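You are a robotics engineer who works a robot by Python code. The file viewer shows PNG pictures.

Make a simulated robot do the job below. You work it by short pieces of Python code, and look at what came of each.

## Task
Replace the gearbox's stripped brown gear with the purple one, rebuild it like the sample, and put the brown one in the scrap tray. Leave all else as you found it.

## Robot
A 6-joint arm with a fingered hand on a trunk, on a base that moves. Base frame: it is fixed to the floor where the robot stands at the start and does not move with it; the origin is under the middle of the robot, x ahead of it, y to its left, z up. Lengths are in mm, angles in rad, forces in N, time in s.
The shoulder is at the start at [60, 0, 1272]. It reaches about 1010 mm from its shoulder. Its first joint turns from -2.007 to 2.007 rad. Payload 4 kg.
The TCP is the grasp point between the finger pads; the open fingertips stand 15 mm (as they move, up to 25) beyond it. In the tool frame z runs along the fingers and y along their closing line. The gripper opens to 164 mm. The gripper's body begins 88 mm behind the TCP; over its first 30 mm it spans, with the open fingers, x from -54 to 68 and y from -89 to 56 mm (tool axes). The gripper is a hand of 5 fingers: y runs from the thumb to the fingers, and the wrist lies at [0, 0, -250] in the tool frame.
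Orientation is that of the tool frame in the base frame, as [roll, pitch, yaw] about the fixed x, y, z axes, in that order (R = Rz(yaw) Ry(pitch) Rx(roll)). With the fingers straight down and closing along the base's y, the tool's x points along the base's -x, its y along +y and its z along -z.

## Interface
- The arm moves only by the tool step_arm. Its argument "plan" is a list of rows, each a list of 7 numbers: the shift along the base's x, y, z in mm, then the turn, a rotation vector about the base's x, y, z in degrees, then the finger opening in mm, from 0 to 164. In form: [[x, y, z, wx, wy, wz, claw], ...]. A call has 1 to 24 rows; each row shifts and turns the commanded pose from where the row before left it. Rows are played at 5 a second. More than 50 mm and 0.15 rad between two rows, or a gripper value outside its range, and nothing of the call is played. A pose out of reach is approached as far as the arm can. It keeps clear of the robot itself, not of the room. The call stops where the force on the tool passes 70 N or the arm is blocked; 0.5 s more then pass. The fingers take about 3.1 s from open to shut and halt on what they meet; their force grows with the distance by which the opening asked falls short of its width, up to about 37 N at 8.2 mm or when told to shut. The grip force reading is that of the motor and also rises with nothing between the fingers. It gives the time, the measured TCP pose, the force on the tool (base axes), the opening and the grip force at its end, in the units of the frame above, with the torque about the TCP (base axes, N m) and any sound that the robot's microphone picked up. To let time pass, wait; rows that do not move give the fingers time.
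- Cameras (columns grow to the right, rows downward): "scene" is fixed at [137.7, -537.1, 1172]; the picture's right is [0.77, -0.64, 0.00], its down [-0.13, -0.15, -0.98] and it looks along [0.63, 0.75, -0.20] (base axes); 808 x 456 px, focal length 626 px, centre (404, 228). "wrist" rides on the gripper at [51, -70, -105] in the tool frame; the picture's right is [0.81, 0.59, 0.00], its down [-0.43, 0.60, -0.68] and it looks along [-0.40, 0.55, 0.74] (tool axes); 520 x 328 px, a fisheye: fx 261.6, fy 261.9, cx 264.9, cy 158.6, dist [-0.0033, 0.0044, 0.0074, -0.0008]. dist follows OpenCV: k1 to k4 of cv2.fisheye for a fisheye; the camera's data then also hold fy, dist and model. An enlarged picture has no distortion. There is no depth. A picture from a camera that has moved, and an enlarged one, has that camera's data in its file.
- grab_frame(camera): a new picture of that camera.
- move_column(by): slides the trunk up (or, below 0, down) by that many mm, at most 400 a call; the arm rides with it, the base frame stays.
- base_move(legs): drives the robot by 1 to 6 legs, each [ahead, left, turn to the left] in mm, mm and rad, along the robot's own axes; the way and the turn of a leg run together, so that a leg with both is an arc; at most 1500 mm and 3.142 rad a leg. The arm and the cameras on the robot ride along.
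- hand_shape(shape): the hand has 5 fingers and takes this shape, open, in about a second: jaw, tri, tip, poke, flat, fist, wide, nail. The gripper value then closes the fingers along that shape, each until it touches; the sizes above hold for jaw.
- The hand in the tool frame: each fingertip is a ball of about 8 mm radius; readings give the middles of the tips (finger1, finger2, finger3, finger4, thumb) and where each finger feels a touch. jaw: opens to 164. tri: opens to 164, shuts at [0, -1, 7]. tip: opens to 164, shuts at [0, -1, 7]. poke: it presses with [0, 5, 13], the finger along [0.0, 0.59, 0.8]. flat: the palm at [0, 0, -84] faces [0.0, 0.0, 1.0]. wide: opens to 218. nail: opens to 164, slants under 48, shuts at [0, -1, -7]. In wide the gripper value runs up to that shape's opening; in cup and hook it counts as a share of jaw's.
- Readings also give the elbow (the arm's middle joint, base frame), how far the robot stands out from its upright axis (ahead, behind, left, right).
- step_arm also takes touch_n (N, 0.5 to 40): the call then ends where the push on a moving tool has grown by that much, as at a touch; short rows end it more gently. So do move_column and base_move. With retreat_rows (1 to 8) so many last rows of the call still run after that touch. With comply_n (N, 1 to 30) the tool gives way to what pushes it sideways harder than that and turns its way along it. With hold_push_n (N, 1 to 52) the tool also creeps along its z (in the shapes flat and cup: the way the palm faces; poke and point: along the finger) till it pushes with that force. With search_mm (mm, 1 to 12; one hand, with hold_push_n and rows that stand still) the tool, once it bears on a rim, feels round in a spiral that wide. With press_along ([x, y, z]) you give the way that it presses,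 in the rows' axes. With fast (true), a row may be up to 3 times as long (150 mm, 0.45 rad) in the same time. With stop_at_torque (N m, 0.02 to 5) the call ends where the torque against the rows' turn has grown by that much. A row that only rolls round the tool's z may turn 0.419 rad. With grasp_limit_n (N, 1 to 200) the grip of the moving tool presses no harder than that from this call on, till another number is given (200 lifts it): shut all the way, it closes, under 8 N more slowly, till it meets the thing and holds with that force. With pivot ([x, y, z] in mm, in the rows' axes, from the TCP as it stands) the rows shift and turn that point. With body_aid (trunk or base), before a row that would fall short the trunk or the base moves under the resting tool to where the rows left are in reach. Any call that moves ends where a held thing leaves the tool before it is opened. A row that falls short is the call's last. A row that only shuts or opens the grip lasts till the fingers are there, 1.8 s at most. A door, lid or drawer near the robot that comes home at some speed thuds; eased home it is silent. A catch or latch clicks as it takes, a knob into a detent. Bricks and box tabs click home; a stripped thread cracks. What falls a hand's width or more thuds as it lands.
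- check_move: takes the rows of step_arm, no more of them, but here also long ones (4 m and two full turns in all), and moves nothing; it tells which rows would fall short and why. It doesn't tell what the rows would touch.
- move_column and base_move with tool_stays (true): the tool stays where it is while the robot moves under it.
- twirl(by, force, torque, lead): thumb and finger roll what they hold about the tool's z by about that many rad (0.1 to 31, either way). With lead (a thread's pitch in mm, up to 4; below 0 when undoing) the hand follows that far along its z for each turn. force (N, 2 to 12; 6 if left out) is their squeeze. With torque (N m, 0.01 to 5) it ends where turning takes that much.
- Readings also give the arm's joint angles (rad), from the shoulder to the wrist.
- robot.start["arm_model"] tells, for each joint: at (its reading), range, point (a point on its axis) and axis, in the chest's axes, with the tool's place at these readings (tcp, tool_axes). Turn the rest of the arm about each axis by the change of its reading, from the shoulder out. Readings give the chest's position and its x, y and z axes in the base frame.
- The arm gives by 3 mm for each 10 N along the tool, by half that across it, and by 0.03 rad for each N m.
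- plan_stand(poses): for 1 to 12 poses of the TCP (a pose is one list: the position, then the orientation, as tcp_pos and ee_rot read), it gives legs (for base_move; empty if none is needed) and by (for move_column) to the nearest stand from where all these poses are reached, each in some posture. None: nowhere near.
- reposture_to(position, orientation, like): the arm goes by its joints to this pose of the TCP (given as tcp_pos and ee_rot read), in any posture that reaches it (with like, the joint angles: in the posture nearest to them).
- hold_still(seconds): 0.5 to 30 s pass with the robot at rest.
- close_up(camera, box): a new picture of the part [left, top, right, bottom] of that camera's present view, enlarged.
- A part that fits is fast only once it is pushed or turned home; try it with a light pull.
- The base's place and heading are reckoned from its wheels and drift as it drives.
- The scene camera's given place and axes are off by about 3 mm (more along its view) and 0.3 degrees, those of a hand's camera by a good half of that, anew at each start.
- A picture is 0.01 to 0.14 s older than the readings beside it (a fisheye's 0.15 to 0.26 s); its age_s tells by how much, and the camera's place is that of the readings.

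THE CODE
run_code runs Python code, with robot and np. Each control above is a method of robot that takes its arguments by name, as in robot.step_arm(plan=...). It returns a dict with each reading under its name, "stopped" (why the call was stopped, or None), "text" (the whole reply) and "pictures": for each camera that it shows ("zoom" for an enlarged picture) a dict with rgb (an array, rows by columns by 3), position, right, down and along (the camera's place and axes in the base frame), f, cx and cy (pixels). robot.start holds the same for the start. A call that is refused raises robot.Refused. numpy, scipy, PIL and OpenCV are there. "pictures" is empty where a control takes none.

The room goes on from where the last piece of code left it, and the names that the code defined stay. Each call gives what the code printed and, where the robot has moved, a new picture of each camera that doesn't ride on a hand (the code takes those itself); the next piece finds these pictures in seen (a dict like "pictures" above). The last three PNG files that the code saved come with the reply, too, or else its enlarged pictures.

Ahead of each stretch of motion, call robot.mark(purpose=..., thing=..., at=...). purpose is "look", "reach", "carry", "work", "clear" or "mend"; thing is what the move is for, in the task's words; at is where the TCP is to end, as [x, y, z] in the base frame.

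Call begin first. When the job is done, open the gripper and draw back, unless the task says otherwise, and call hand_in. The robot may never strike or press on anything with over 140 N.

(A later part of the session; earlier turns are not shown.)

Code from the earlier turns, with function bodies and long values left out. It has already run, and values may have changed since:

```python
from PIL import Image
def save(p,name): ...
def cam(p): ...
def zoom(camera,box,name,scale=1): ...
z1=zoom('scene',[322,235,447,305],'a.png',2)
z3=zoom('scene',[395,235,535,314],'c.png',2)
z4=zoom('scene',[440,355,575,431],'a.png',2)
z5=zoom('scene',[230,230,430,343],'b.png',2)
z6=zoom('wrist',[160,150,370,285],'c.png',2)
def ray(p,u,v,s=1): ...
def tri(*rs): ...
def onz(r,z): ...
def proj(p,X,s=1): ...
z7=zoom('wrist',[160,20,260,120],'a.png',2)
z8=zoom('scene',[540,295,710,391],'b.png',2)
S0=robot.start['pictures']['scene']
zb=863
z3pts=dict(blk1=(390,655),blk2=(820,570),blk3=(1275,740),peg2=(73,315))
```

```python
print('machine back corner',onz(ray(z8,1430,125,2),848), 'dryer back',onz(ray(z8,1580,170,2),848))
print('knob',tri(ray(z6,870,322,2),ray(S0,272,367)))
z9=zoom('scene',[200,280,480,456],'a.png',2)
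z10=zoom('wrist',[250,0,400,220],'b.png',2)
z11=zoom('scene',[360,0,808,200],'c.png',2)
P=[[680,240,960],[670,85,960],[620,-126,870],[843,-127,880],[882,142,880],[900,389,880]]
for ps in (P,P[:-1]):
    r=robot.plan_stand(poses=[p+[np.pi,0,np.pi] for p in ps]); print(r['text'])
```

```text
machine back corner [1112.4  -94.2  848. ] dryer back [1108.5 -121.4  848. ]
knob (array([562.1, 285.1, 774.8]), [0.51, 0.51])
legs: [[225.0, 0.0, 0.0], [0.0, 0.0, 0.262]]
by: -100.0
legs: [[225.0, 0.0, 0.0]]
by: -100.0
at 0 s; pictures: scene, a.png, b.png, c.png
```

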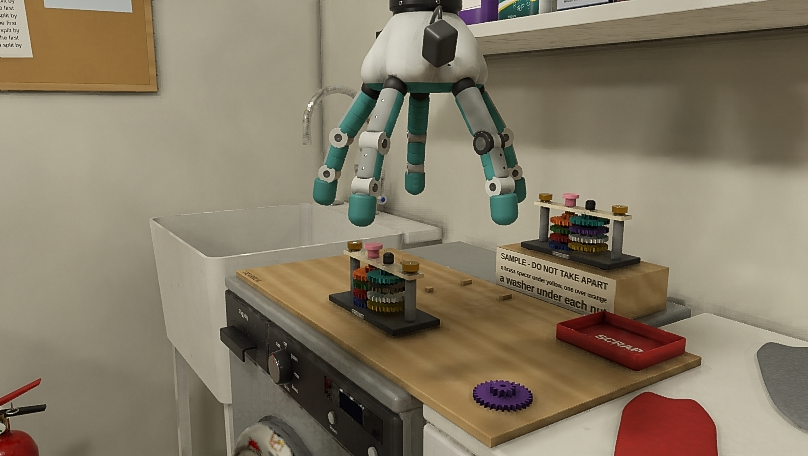

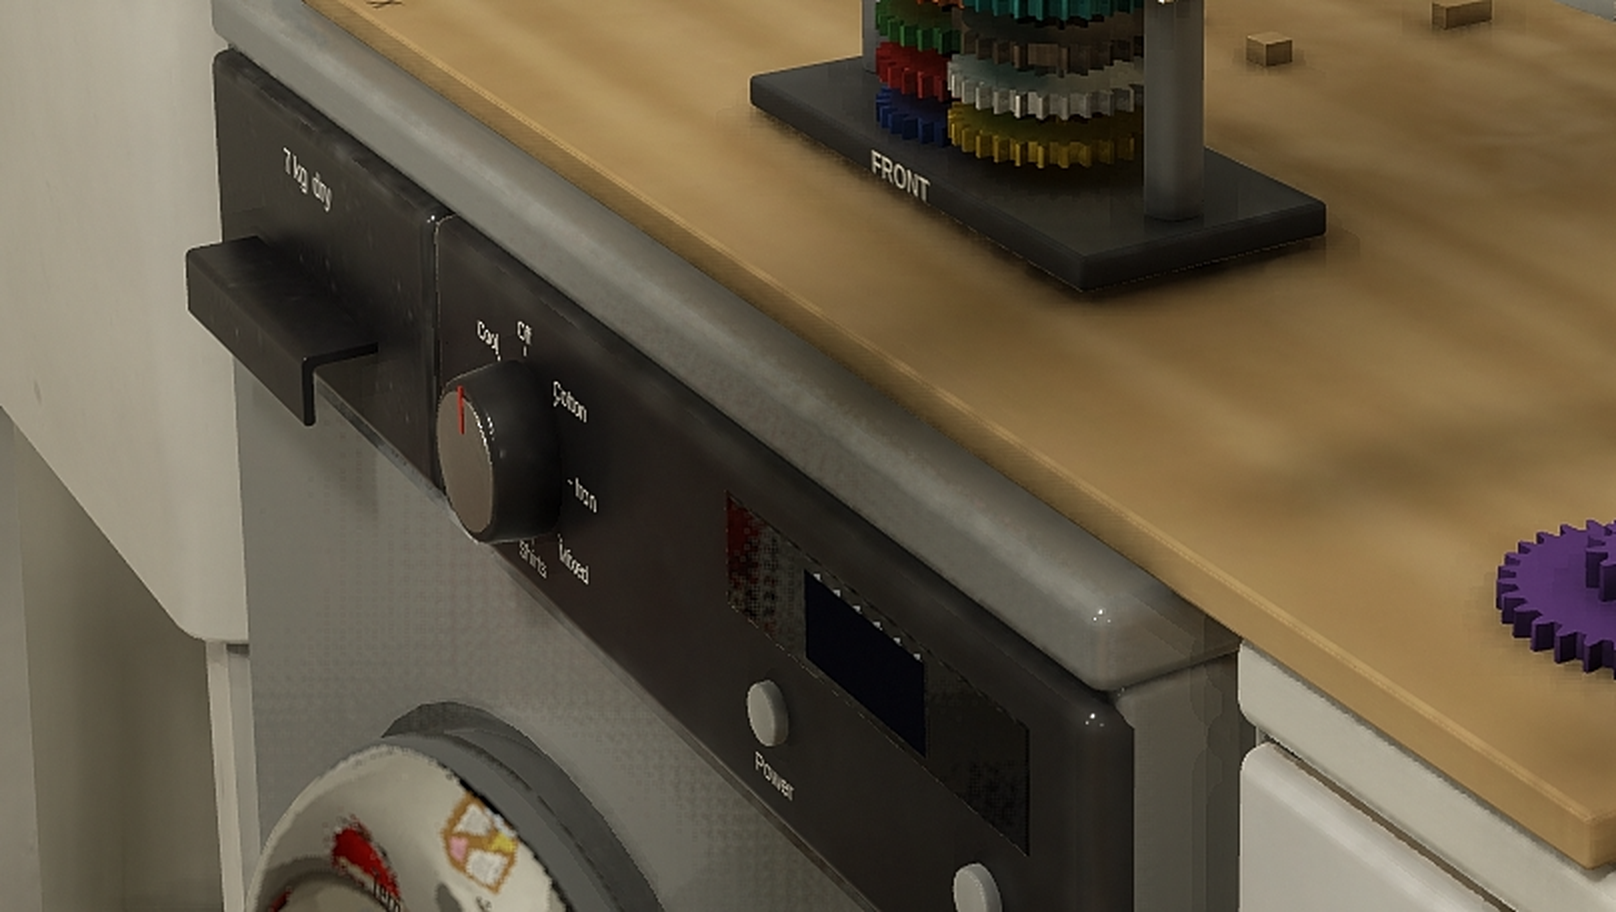

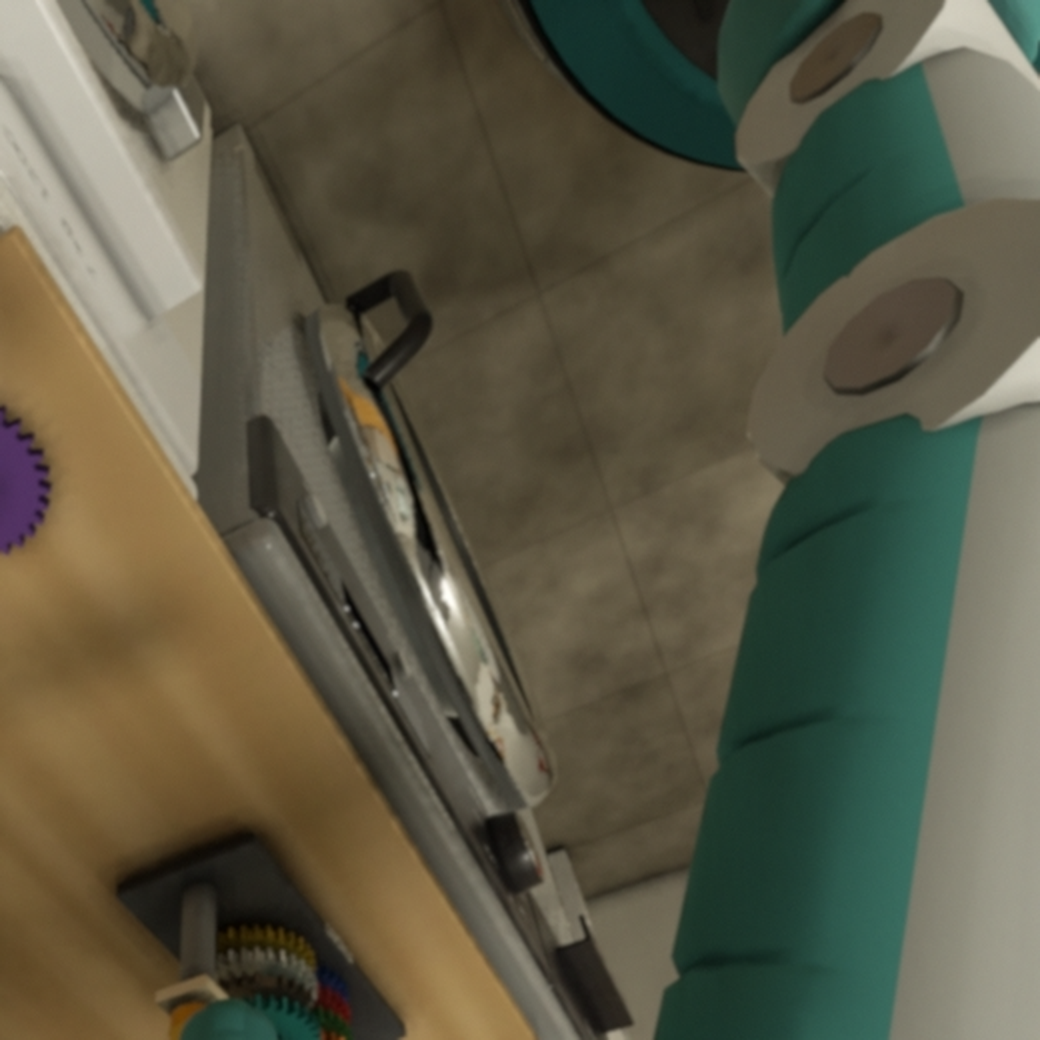

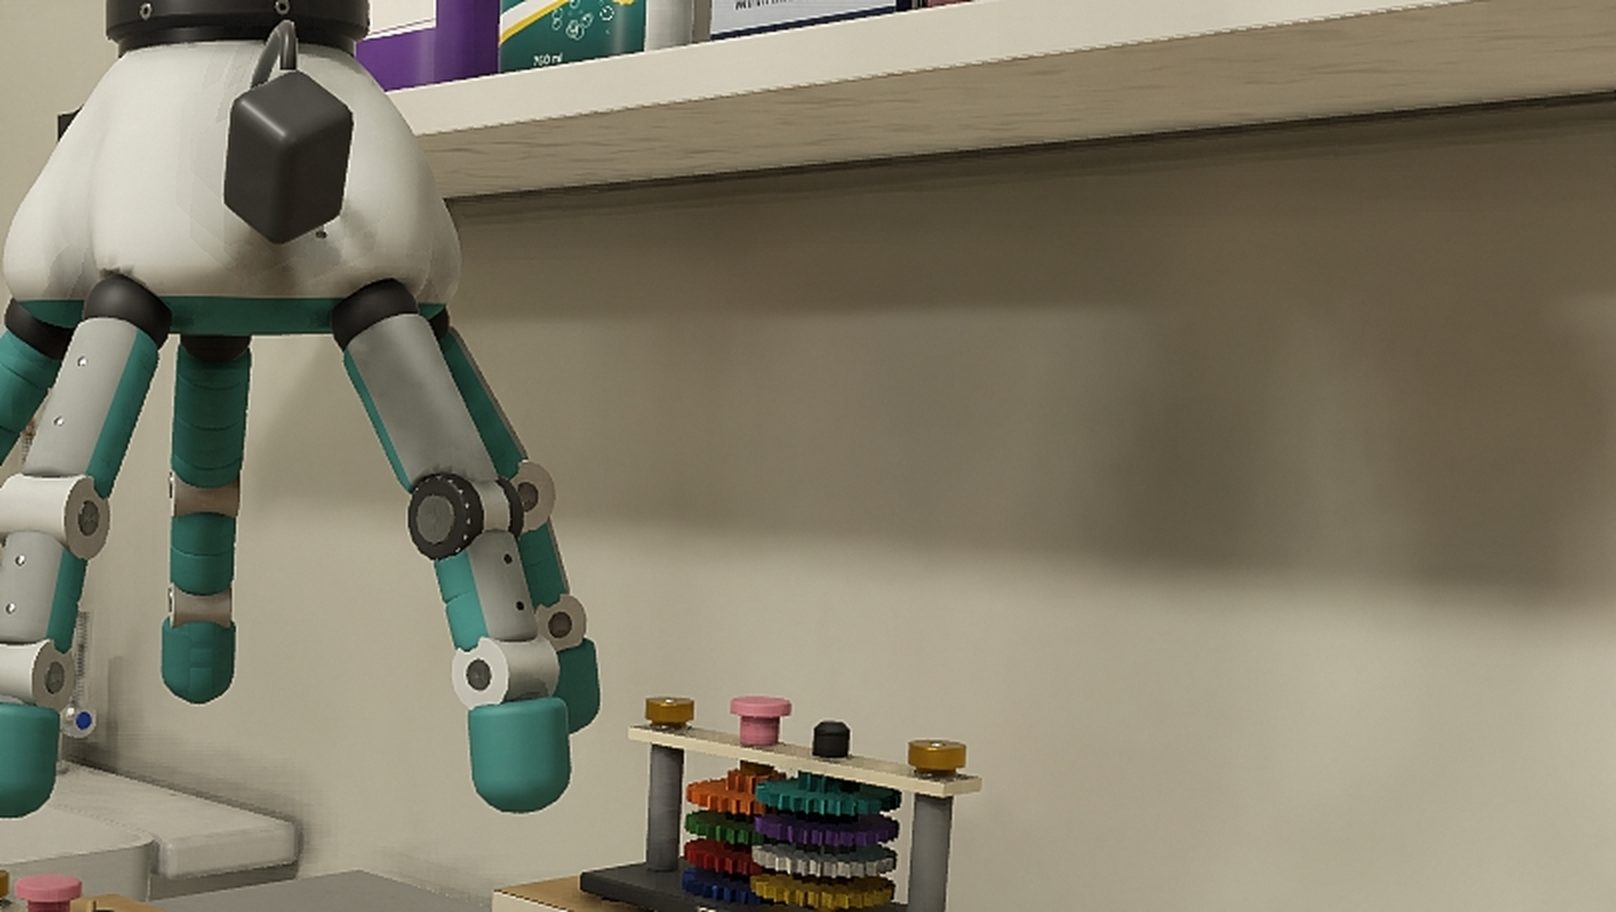

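```python
ang=np.radians(6.0)
n=np.array([np.cos(ang),-np.sin(ang),0])
def onplane(r,p0,n):
    o,d=r; return (o+d*((np.array(p0)-o)@n)/(d@n)).round(1)
for w in (1130,1160,1200):
    a=onplane(ray(z11,450,198,2),[w,-100,0],n);b=onplane(ray(z11,1600,93,2),[w,-100,0],n)
    print(w,a,b,onz(ray(z11,420,135,2),a[2]),onz(ray(z11,1450,3,2),a[2]))
for z in (450,550): print('handle',onz(ray(z10,430,315,2),z),onz(ray(z10,405,275,2),z))
print('dryer foot',onz(ray(z10,243,125,2),0),onz(ray(z10,330,300,2),0))
print('base edge',[onz(ray(z10,u,v,2),150) for u,v in((530,20),(620,125),(735,168))])
```

```text
1130 [1186.5  437.7 1276.1] [1118.7 -207.4 1274.7] [ 901.6  192.  1276.1] [ 860.2 -252.7 1276.1]
1160 [1219.8  468.6 1279.4] [1149.8 -196.9 1278. ] [ 925.8  215.1 1279.4] [ 883.1 -243.7 1279.4]
1200 [1264.1  509.8 1283.8] [1191.3 -183.  1282.3] [ 958.1  245.9 1283.8] [ 913.6 -231.7 1283.8]
handle [469.7  79.1 450. ] [471.2  45.1 450. ]
handle [467.   41.3 550. ] [468.3  11.9 550. ]
dryer foot [548.6 -27.9   0. ] [565.8 167.8   0. ]
base edge [array([297.6,  30.5, 150. ]), array([264.1, 147.6, 150. ]), array([191.3, 241.7, 150. ])]
at 0 s; pictures: none, as the robot has not moved
```

```python
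from scipy.spatial.transform import Rotation as Rot
R_=None
def show(r,keys=('time','tcp_pos','ee_rot','force','torque','opening','finger_force','fingertips','stopped')):
    global last
    last=r
    print(' | '.join(f"{k}={r.get(k)}" for k in keys))
    ex=[l for l in r['text'].split('\n') if not any(l.startswith(k) for k in ('time','tcp_pos','ee_rot','force:','torque:','opening','finger_force','shape','fingertips','joint angles','elbow','trunk','robot x','stands out','chest'))]
    if ex: print('   ',ex)
    return r
def Rdown(yaw):   # yaw: direction (deg) of the tool's y (thumb->fingers) in the base frame
    a=np.radians(yaw); y=np.array([np.cos(a),np.sin(a),0]); z=np.array([0,0,-1.]); return np.column_stack([np.cross(y,z),y,z])
def curR(): return Rot.from_euler('xyz',last['ee_rot']).as_matrix()
def path_rows(pts,yaw=None,claw=None,vmax=40,claw0=None,R=None,rnd=25,rot_end=1.0,vend=None):
    """smooth path through pts (corners rounded), turning and opening on the way"""
    p0=np.array(last['tcp_pos'],float); P=[p0]+[np.array(p,float) for p in pts]
    Q=[P[0]]
    for i in range(1,len(P)-1):
        a,b,c=P[i-1],P[i],P[i+1]
        r1=min(rnd,np.linalg.norm(b-a)/2);r2=min(rnd,np.linalg.norm(c-b)/2)
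        s=b+(a-b)/max(np.linalg.norm(b-a),1e-6)*r1;e=b+(c-b)/max(np.linalg.norm(c-b),1e-6)*r2
        for t in np.linspace(0,1,9): Q.append((1-t)**2*s+2*t*(1-t)*b+t*t*e)
    Q.append(P[-1]);Q=np.array(Q)
    L=np.r_[0,np.cumsum(np.linalg.norm(np.diff(Q,axis=0),axis=1))]
    if R is None and yaw is not None: R=Rdown(yaw)
    rv=np.zeros(3) if R is None else Rot.from_matrix(R@curR().T).as_rotvec()
    n=int(max(2,np.ceil(L[-1]/vmax*1.3),np.ceil(np.linalg.norm(rv)/0.14*1.3/rot_end)))
    t=np.linspace(0,1,n+1)
    def prof(t):
        t=np.clip(t,0,1);a=0.22;v=1/(1-a)
        return np.where(t<a,v*t*t/(2*a),np.where(t>1-a,1-v*(1-t)**2/(2*a),v*(t-a/2)))
    s=prof(t);sr=prof(t/rot_end)
    X=np.column_stack([np.interp(s*L[-1],L,Q[:,k]) for k in range(3)])
    rows=[]
    for i in range(n):
        c=claw if claw0 is None else claw0+(claw-claw0)*min(1,(i+1)/n*1.5)
        rows.append([*(X[i+1]-X[i]),*np.degrees(rv*(sr[i+1]-sr[i])),c])
    return [[float(x) for x in r] for r in rows]
def play(rows,**kw):
    for i in range(0,len(rows),24):
        r=robot.step_arm(plan=rows[i:i+24],**kw)
        if r['stopped']: break
    return show(r)
GY=-6.6
robot.mark(purpose='reach',thing='pink knob of the gearbox',at=[682,182,1030])
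r=show(robot.base_move(legs=[[140,60,0]])); print(r['robot x, y, heading'])
r=show(robot.hand_shape(shape='tip'))
rows=path_rows([[682,182,1040]],yaw=GY,claw=60,claw0=last['opening'])
print(len(rows)); print(robot.check_move(plan=rows)['text'])
```

```text
time=1.9 | tcp_pos=[640.0, -73.8, 1095.5] | ee_rot=[-3.141, -0.003, -3.141] | force=[0.8, -0.3, -0.5] | torque=[-0.01, 0.0, -0.01] | opening=164.1 | finger_force=0.0 | fingertips=[[85.2, -28.0, 7.7], [52.4, 72.7, 7.0], [-53.3, 73.0, 7.0], [-84.7, -27.1, 6.3], [-0.6, -90.1, 7.1]] | stopped=None
[136.7, 60.8, 0.004]
time=2.8 | tcp_pos=[639.6, -73.9, 1095.8] | ee_rot=[-3.141, -0.001, -3.141] | force=[-0.7, 0.9, 0.1] | torque=[-0.02, 0.04, 0.0] | opening=164.1 | finger_force=0.1 | fingertips=[[110.2, -36.3, -8.7], [52.4, 72.7, 7.0], [-53.3, 73.0, 7.0], [-109.7, -36.3, -7.6], [-0.6, -90.1, 7.1]] | stopped=None
16
every row is in reach
fingertips at the last pose, as now bent (base frame): [[657.0, 295.0, 1049.0], [759.0, 226.0, 1034.0], [747.0, 121.0, 1034.0], [632.0, 77.0, 1049.0], [591.0, 192.0, 1034.0]]
at 3 s; pictures: scene
```

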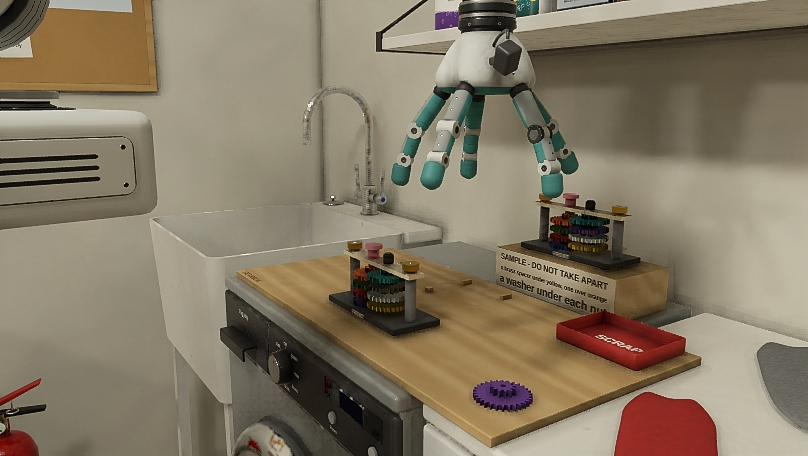

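```python
wA=zoom('wrist',[200,120,400,320],'c.png',2)
r=play(rows); print(r['joint angles'])
w=robot.grab_frame(camera='wrist')['pictures']['wrist']; Image.fromarray(w['rgb']).resize((1560,984),Image.LANCZOS).save('w.png')
s1=zoom('scene',[280,130,500,330],'a.png',2)
```

```text
time=7.1 | tcp_pos=[680.8, 182.1, 1041.5] | ee_rot=[-3.141, -0.001, 1.452] | force=[0.7, 0.4, -0.1] | torque=[0.04, 0.01, 0.0] | opening=59.7 | finger_force=0.1 | fingertips=[[110.9, -36.6, -8.9], [21.9, 30.8, 7.5], [-22.2, 31.0, 6.8], [-110.8, -35.9, -9.3], [-0.3, -37.7, 5.7]] | stopped=None
    ["joints allow a turn about the tool's z of: [2.618, -3.316]"]
[-0.244, 0.475, 0.0, 1.939, 0.003, 0.728, 0.356]
at 7 s; pictures: scene, c.png, w.png, a.png
```

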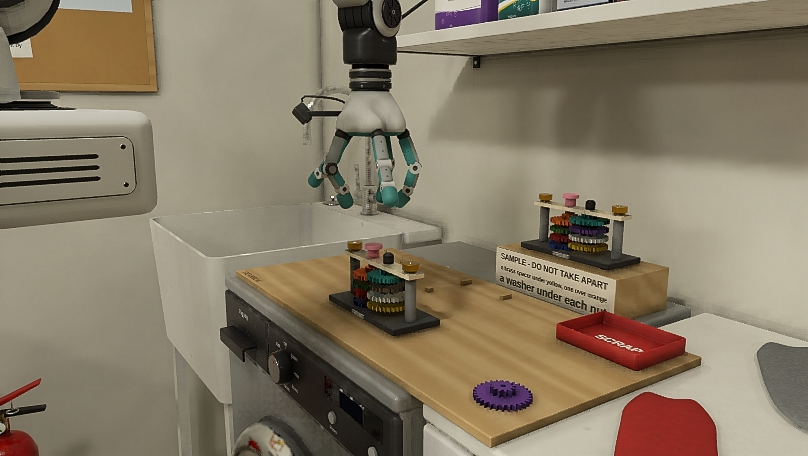

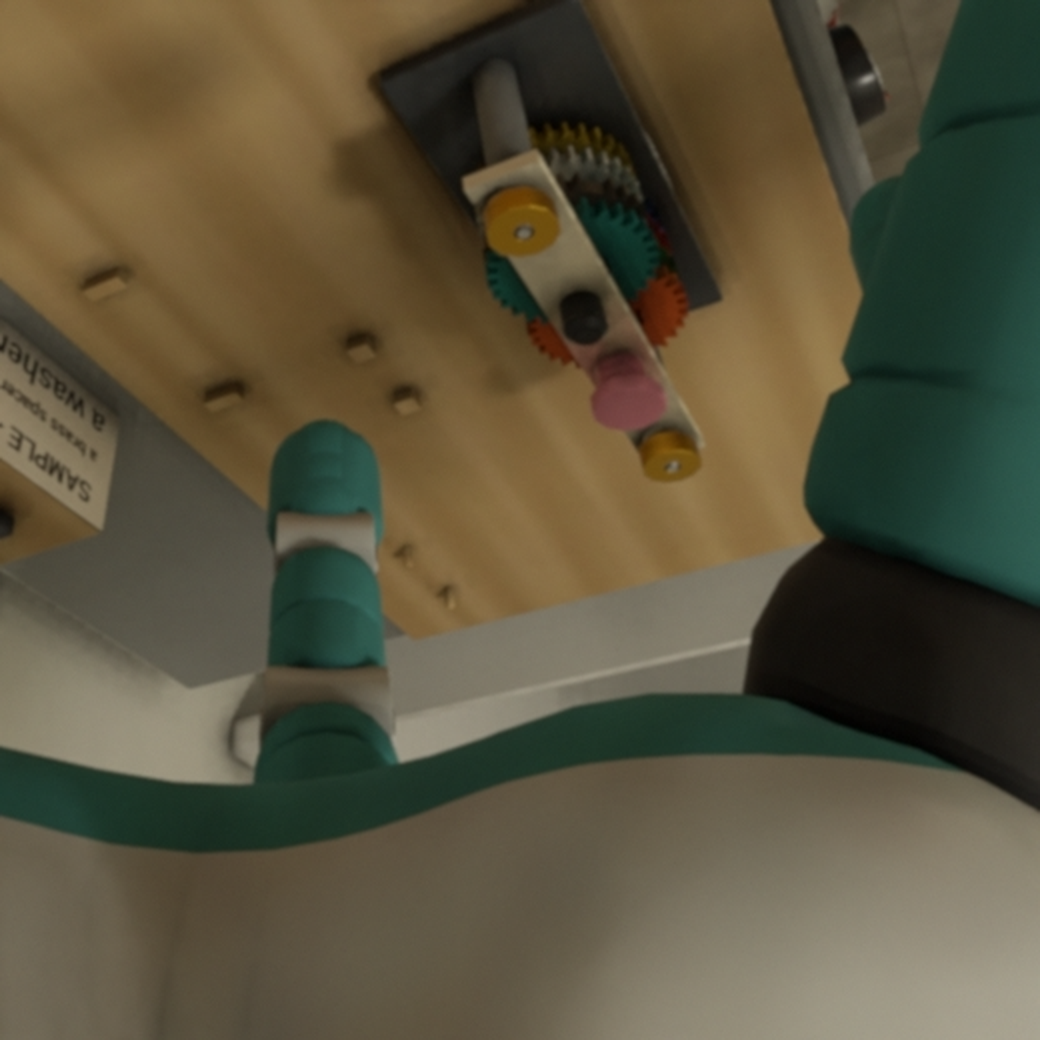

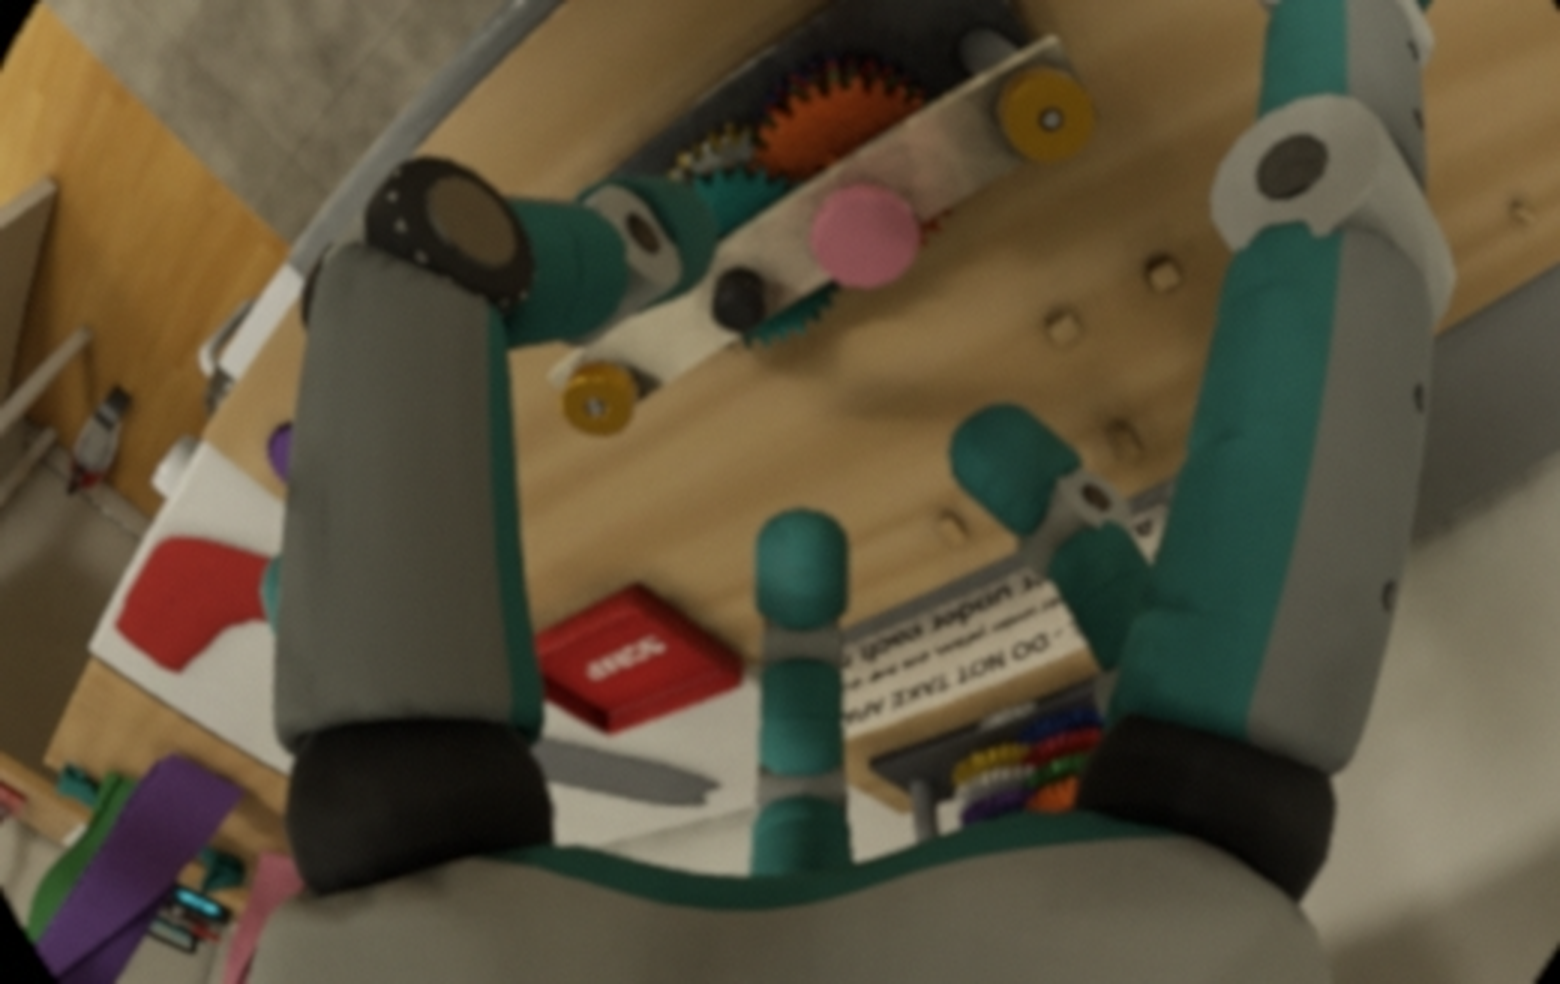

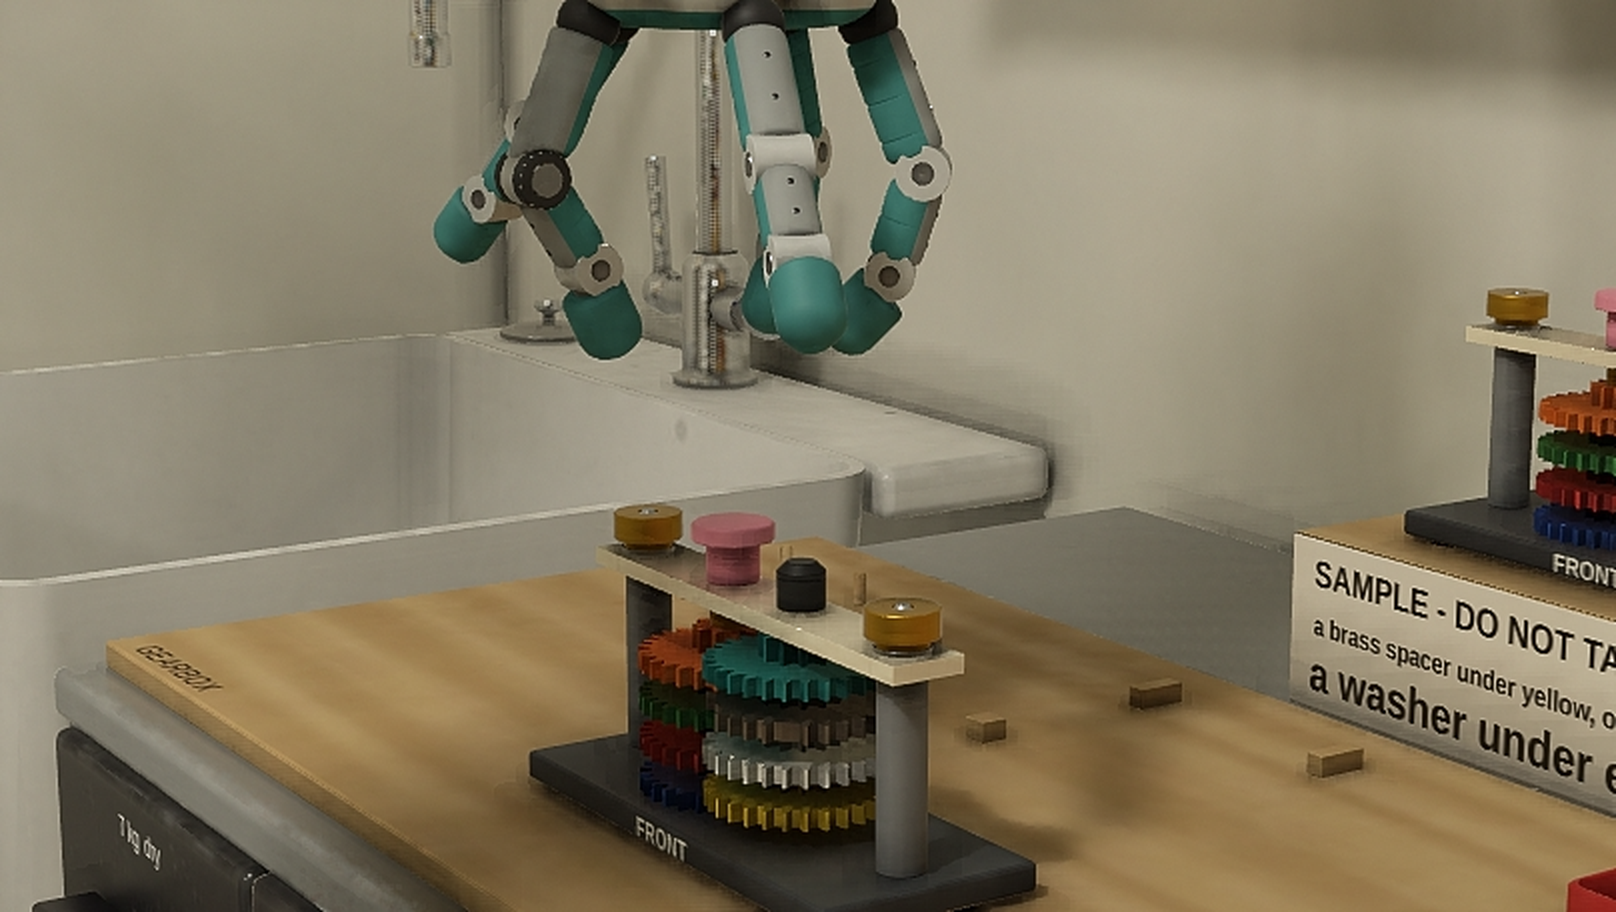

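```python
wB=w; tB=dict(last)
wB1=zoom('wrist',[260,0,380,120],'a.png',2)
wB2=zoom('wrist',[165,60,285,180],'b.png',2)
sB=zoom('scene',[322,235,447,305],'c.png',2)
print(cam(wB1),cam(wB2))
```

```text
{'position': array([ 618.3,  240.8, 1145.4]), 'right': array([ 6.771e-01,  7.359e-01, -5.000e-04]), 'down': array([ 0.5423, -0.4984,  0.6764]), 'along': array([ 0.4976, -0.4582, -0.7365]), 'f': 863.7, 'cx': 33.6, 'cy': 648.1, 'age_s': 0.219, 'rgb': (520, 520, 3)} {'position': array([ 618.3,  240.8, 1145.4]), 'right': array([ 6.771e-01,  7.359e-01, -5.000e-04]), 'down': array([ 0.5423, -0.4984,  0.6764]), 'along': array([ 0.4976, -0.4582, -0.7365]), 'f': 1031.4, 'cx': 436.6, 'cy': 430.8, 'age_s': 0.219, 'rgb': (520, 520, 3)}
at 7 s; pictures: a.png, b.png, c.png
```

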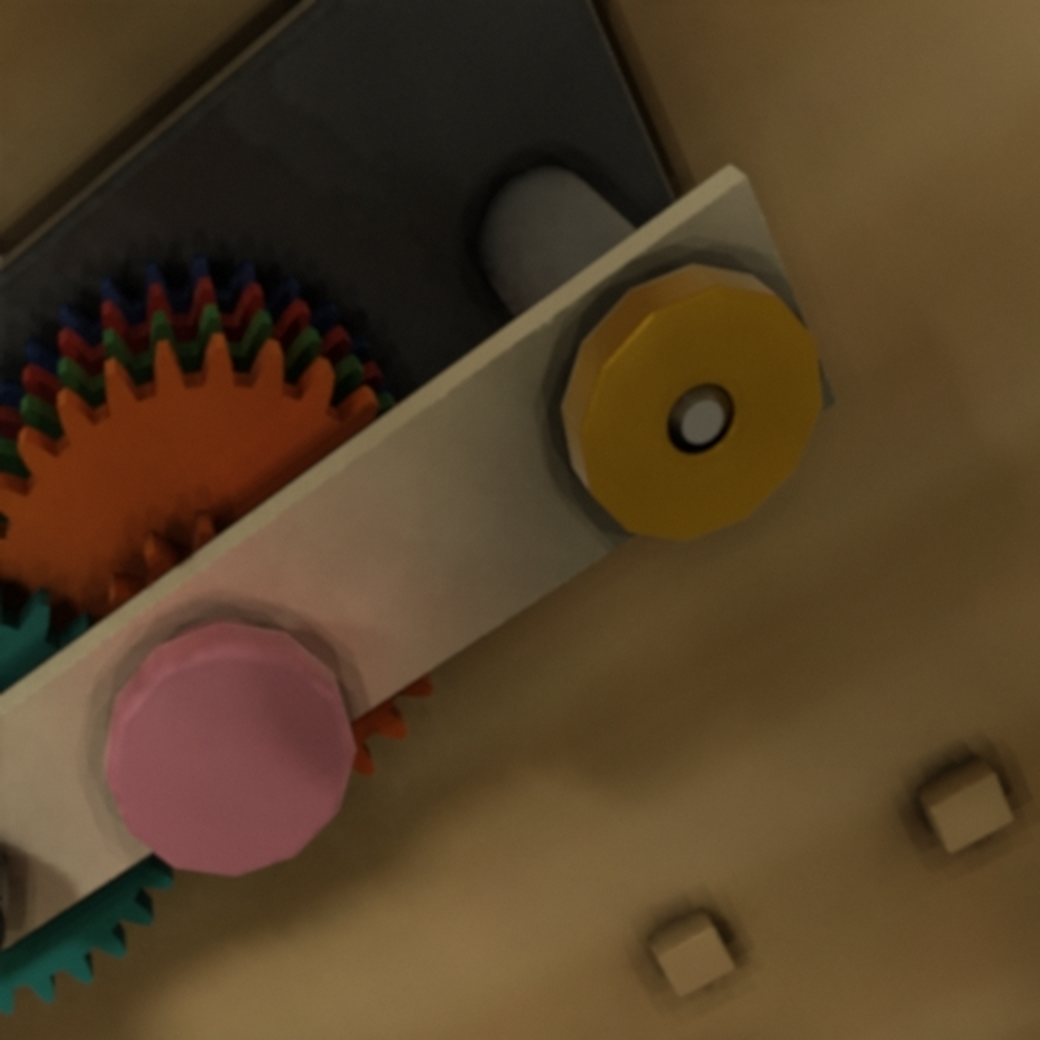

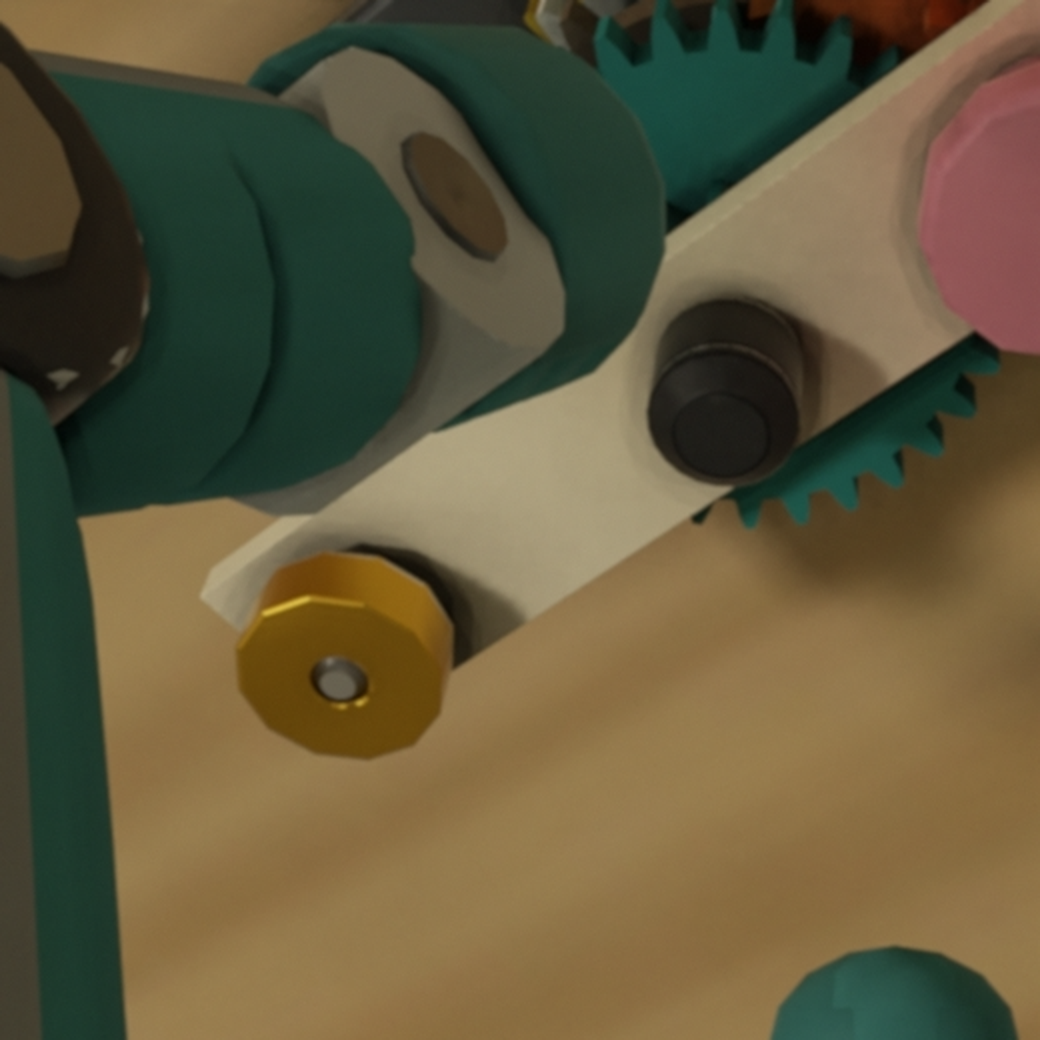

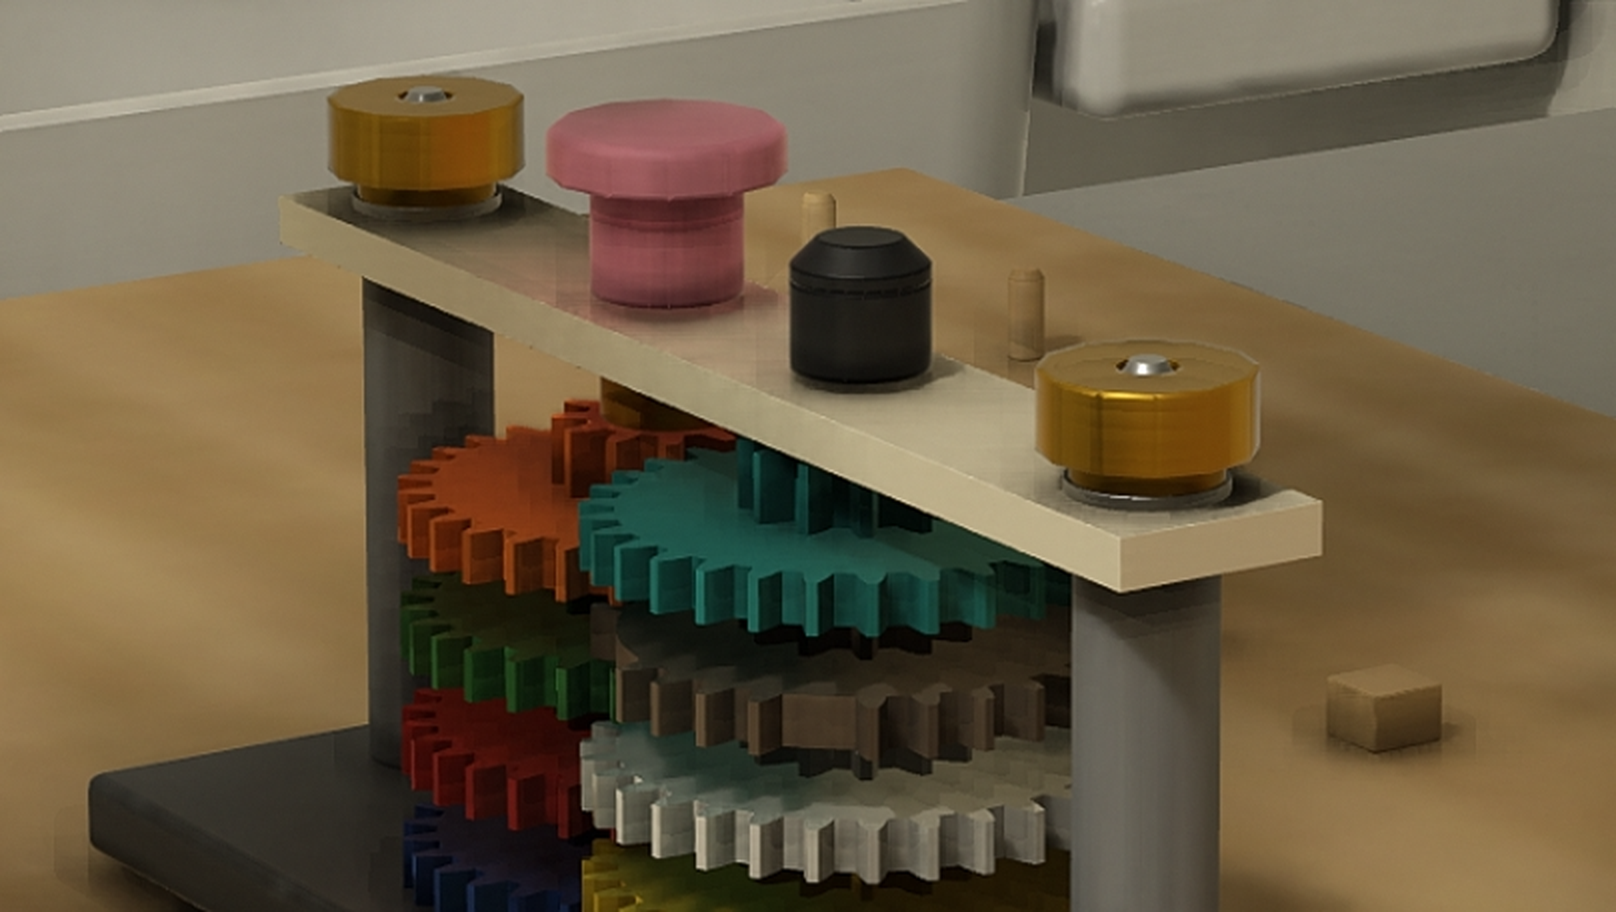

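```python
obs=dict(
 studL=[(wB1,703,421),(wA,672,467),(sB,425,92)],
 studR=[(wB2,338,681),(wA,523,233),(sB,1147,360)],
 pink=[(wB1,232,763),(wA,629,403),(sB,667,123)],
 black=[(wB2,720,435),(wA,586,324),(sB,861,237)],
 pFL=[(wB1,744,177),(wA,704,444),(sB,280,196)],
 pFR=[(wB2,201,597),(wA,537,160),(sB,1120,538)],
 pBR=[(None,0,0),(wA,462,189),(sB,1321,501)],
 blk1=[(wB1,697,963),(wA,360,352),(sB,1384,680)],
)
for n,o in obs.items():
    rs=[ray(p,u,v,2) for p,u,v in o if p is not None]
    print(n,'all',tri(*rs),' wrist2',tri(*rs[:2]) if len(rs)==3 else '', ' wB+scene',tri(rs[0],rs[-1]))
print(cam(wA))
```

```text
studL all (array([699.2, 252.4, 957.9]), [1.06, 0.69, 0.46])  wrist2 (array([699.2, 252.1, 958.4]), [0.83, 0.83])  wB+scene (array([699.7, 252.5, 957.7]), [0.7, 0.7])
studR all (array([682.5,  98. , 957.3]), [0.65, 0.63, 0.38])  wrist2 (array([682.4,  98.1, 957.7]), [0.58, 0.58])  wB+scene (array([682.9,  97.8, 957.1]), [0.38, 0.38])
pink all (array([692.9, 195.7, 963.7]), [1.21, 1.6, 0.63])  wrist2 (array([693.1, 195.7, 962.9]), [1.33, 1.33])  wB+scene (array([693.6, 196.1, 964.4]), [0.33, 0.33])
black all (array([688.1, 153.1, 958.2]), [1.78, 2.41, 1.23])  wrist2 (array([688.5, 152.9, 956.7]), [1.89, 1.89])  wB+scene (array([689. , 154.1, 959.3]), [0.49, 0.49])
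pFL all (array([687.8, 267.3, 943.7]), [1.11, 0.75, 0.38])  wrist2 (array([687.9, 267. , 944. ]), [0.92, 0.92])  wB+scene (array([688.3, 267.4, 943.6]), [0.71, 0.71])
pFR all (array([668.4,  85.4, 943. ]), [0.96, 0.71, 0.45])  wrist2 (array([668.4,  85.4, 943.5]), [0.78, 0.78])  wB+scene (array([668.8,  85.3, 942.9]), [0.64, 0.64])
pBR all (array([693.8,  82.7, 942.7]), [0.12, 0.12])  wrist2   wB+scene (array([693.8,  82.7, 942.7]), [0.12, 0.12])
blk1 all (array([820.6, 211.2, 869.3]), [1.11, 0.77, 0.38])  wrist2 (array([820.5, 211. , 869.8]), [0.91, 0.91])  wB+scene (array([821.3, 211.3, 869.3]), [0.7, 0.7])
{'position': array([ 589.1, -141.9, 1201.8]), 'right': array([-0.8084,  0.5887,  0.0015]), 'down': array([0.4345, 0.5948, 0.6764]), 'along': array([ 0.3973,  0.5475, -0.7365]), 'f': 543.0, 'cx': 158.7, 'cy': 88.7, 'age_s': 0.207, 'rgb': (520, 520, 3)}
at 7 s; pictures: none, as the robot has not moved
```

```python
from PIL import ImageDraw
def tips(r=None):
    r=r or last; R=Rot.from_euler('xyz',r['ee_rot']).as_matrix()
    return np.array(r['tcp_pos'])+np.array(r['fingertips'])@R.T
def ball(p,X,rad,s):
    v=np.array(X)-p['position'];d=np.linalg.norm(v);v/=d
    a=np.cross(v,[0.3,0.1,1]);a/=np.linalg.norm(a);b=np.cross(v,a)
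    k=rad/np.sqrt(1-(rad/d)**2)
    return [tuple(proj(p,X+k*(np.cos(t)*a+np.sin(t)*b),s)) for t in np.linspace(0,2*np.pi,49)]
def circ(p,C,rad,s): return [tuple(proj(p,np.array(C)+rad*np.array([np.cos(t),np.sin(t),0]),s)) for t in np.linspace(0,2*np.pi,49)]
def overlay(p,name,balls=(),circs=(),pts=(),s=2):
    im=Image.fromarray(p['rgb']);im=im.resize((im.width*s,im.height*s),Image.LANCZOS);d=ImageDraw.Draw(im)
    for X in balls: d.line(ball(p,X,8,s),fill=(255,0,0),width=1)
    for C,rad in circs: d.line(circ(p,C,rad,s),fill=(0,255,0),width=1)
    for X in pts:
        u,v=proj(p,X,s);d.line([(u-6,v),(u+6,v)],fill=(255,255,0));d.line([(u,v-6),(u,v+6)],fill=(255,255,0))
    im.save(name)
s2=zoom('scene',[295,150,430,226],'a.png',2); overlay(s2,'a.png',balls=tips())
w2=zoom('wrist',[180,50,380,230],'b.png',2); overlay(w2,'b.png',balls=tips())
print(tips())
```

```text
[[ 657.60568308  296.54656425 1050.53258508]
 [ 713.97491731  200.20330407 1034.00365134]
 [ 708.947235    156.38969475 1034.65943235]
 [ 632.02570864   76.32582666 1050.71046999]
 [ 643.32747923  186.27624658 1035.82204688]]
at 7 s; pictures: a.png, b.png
```

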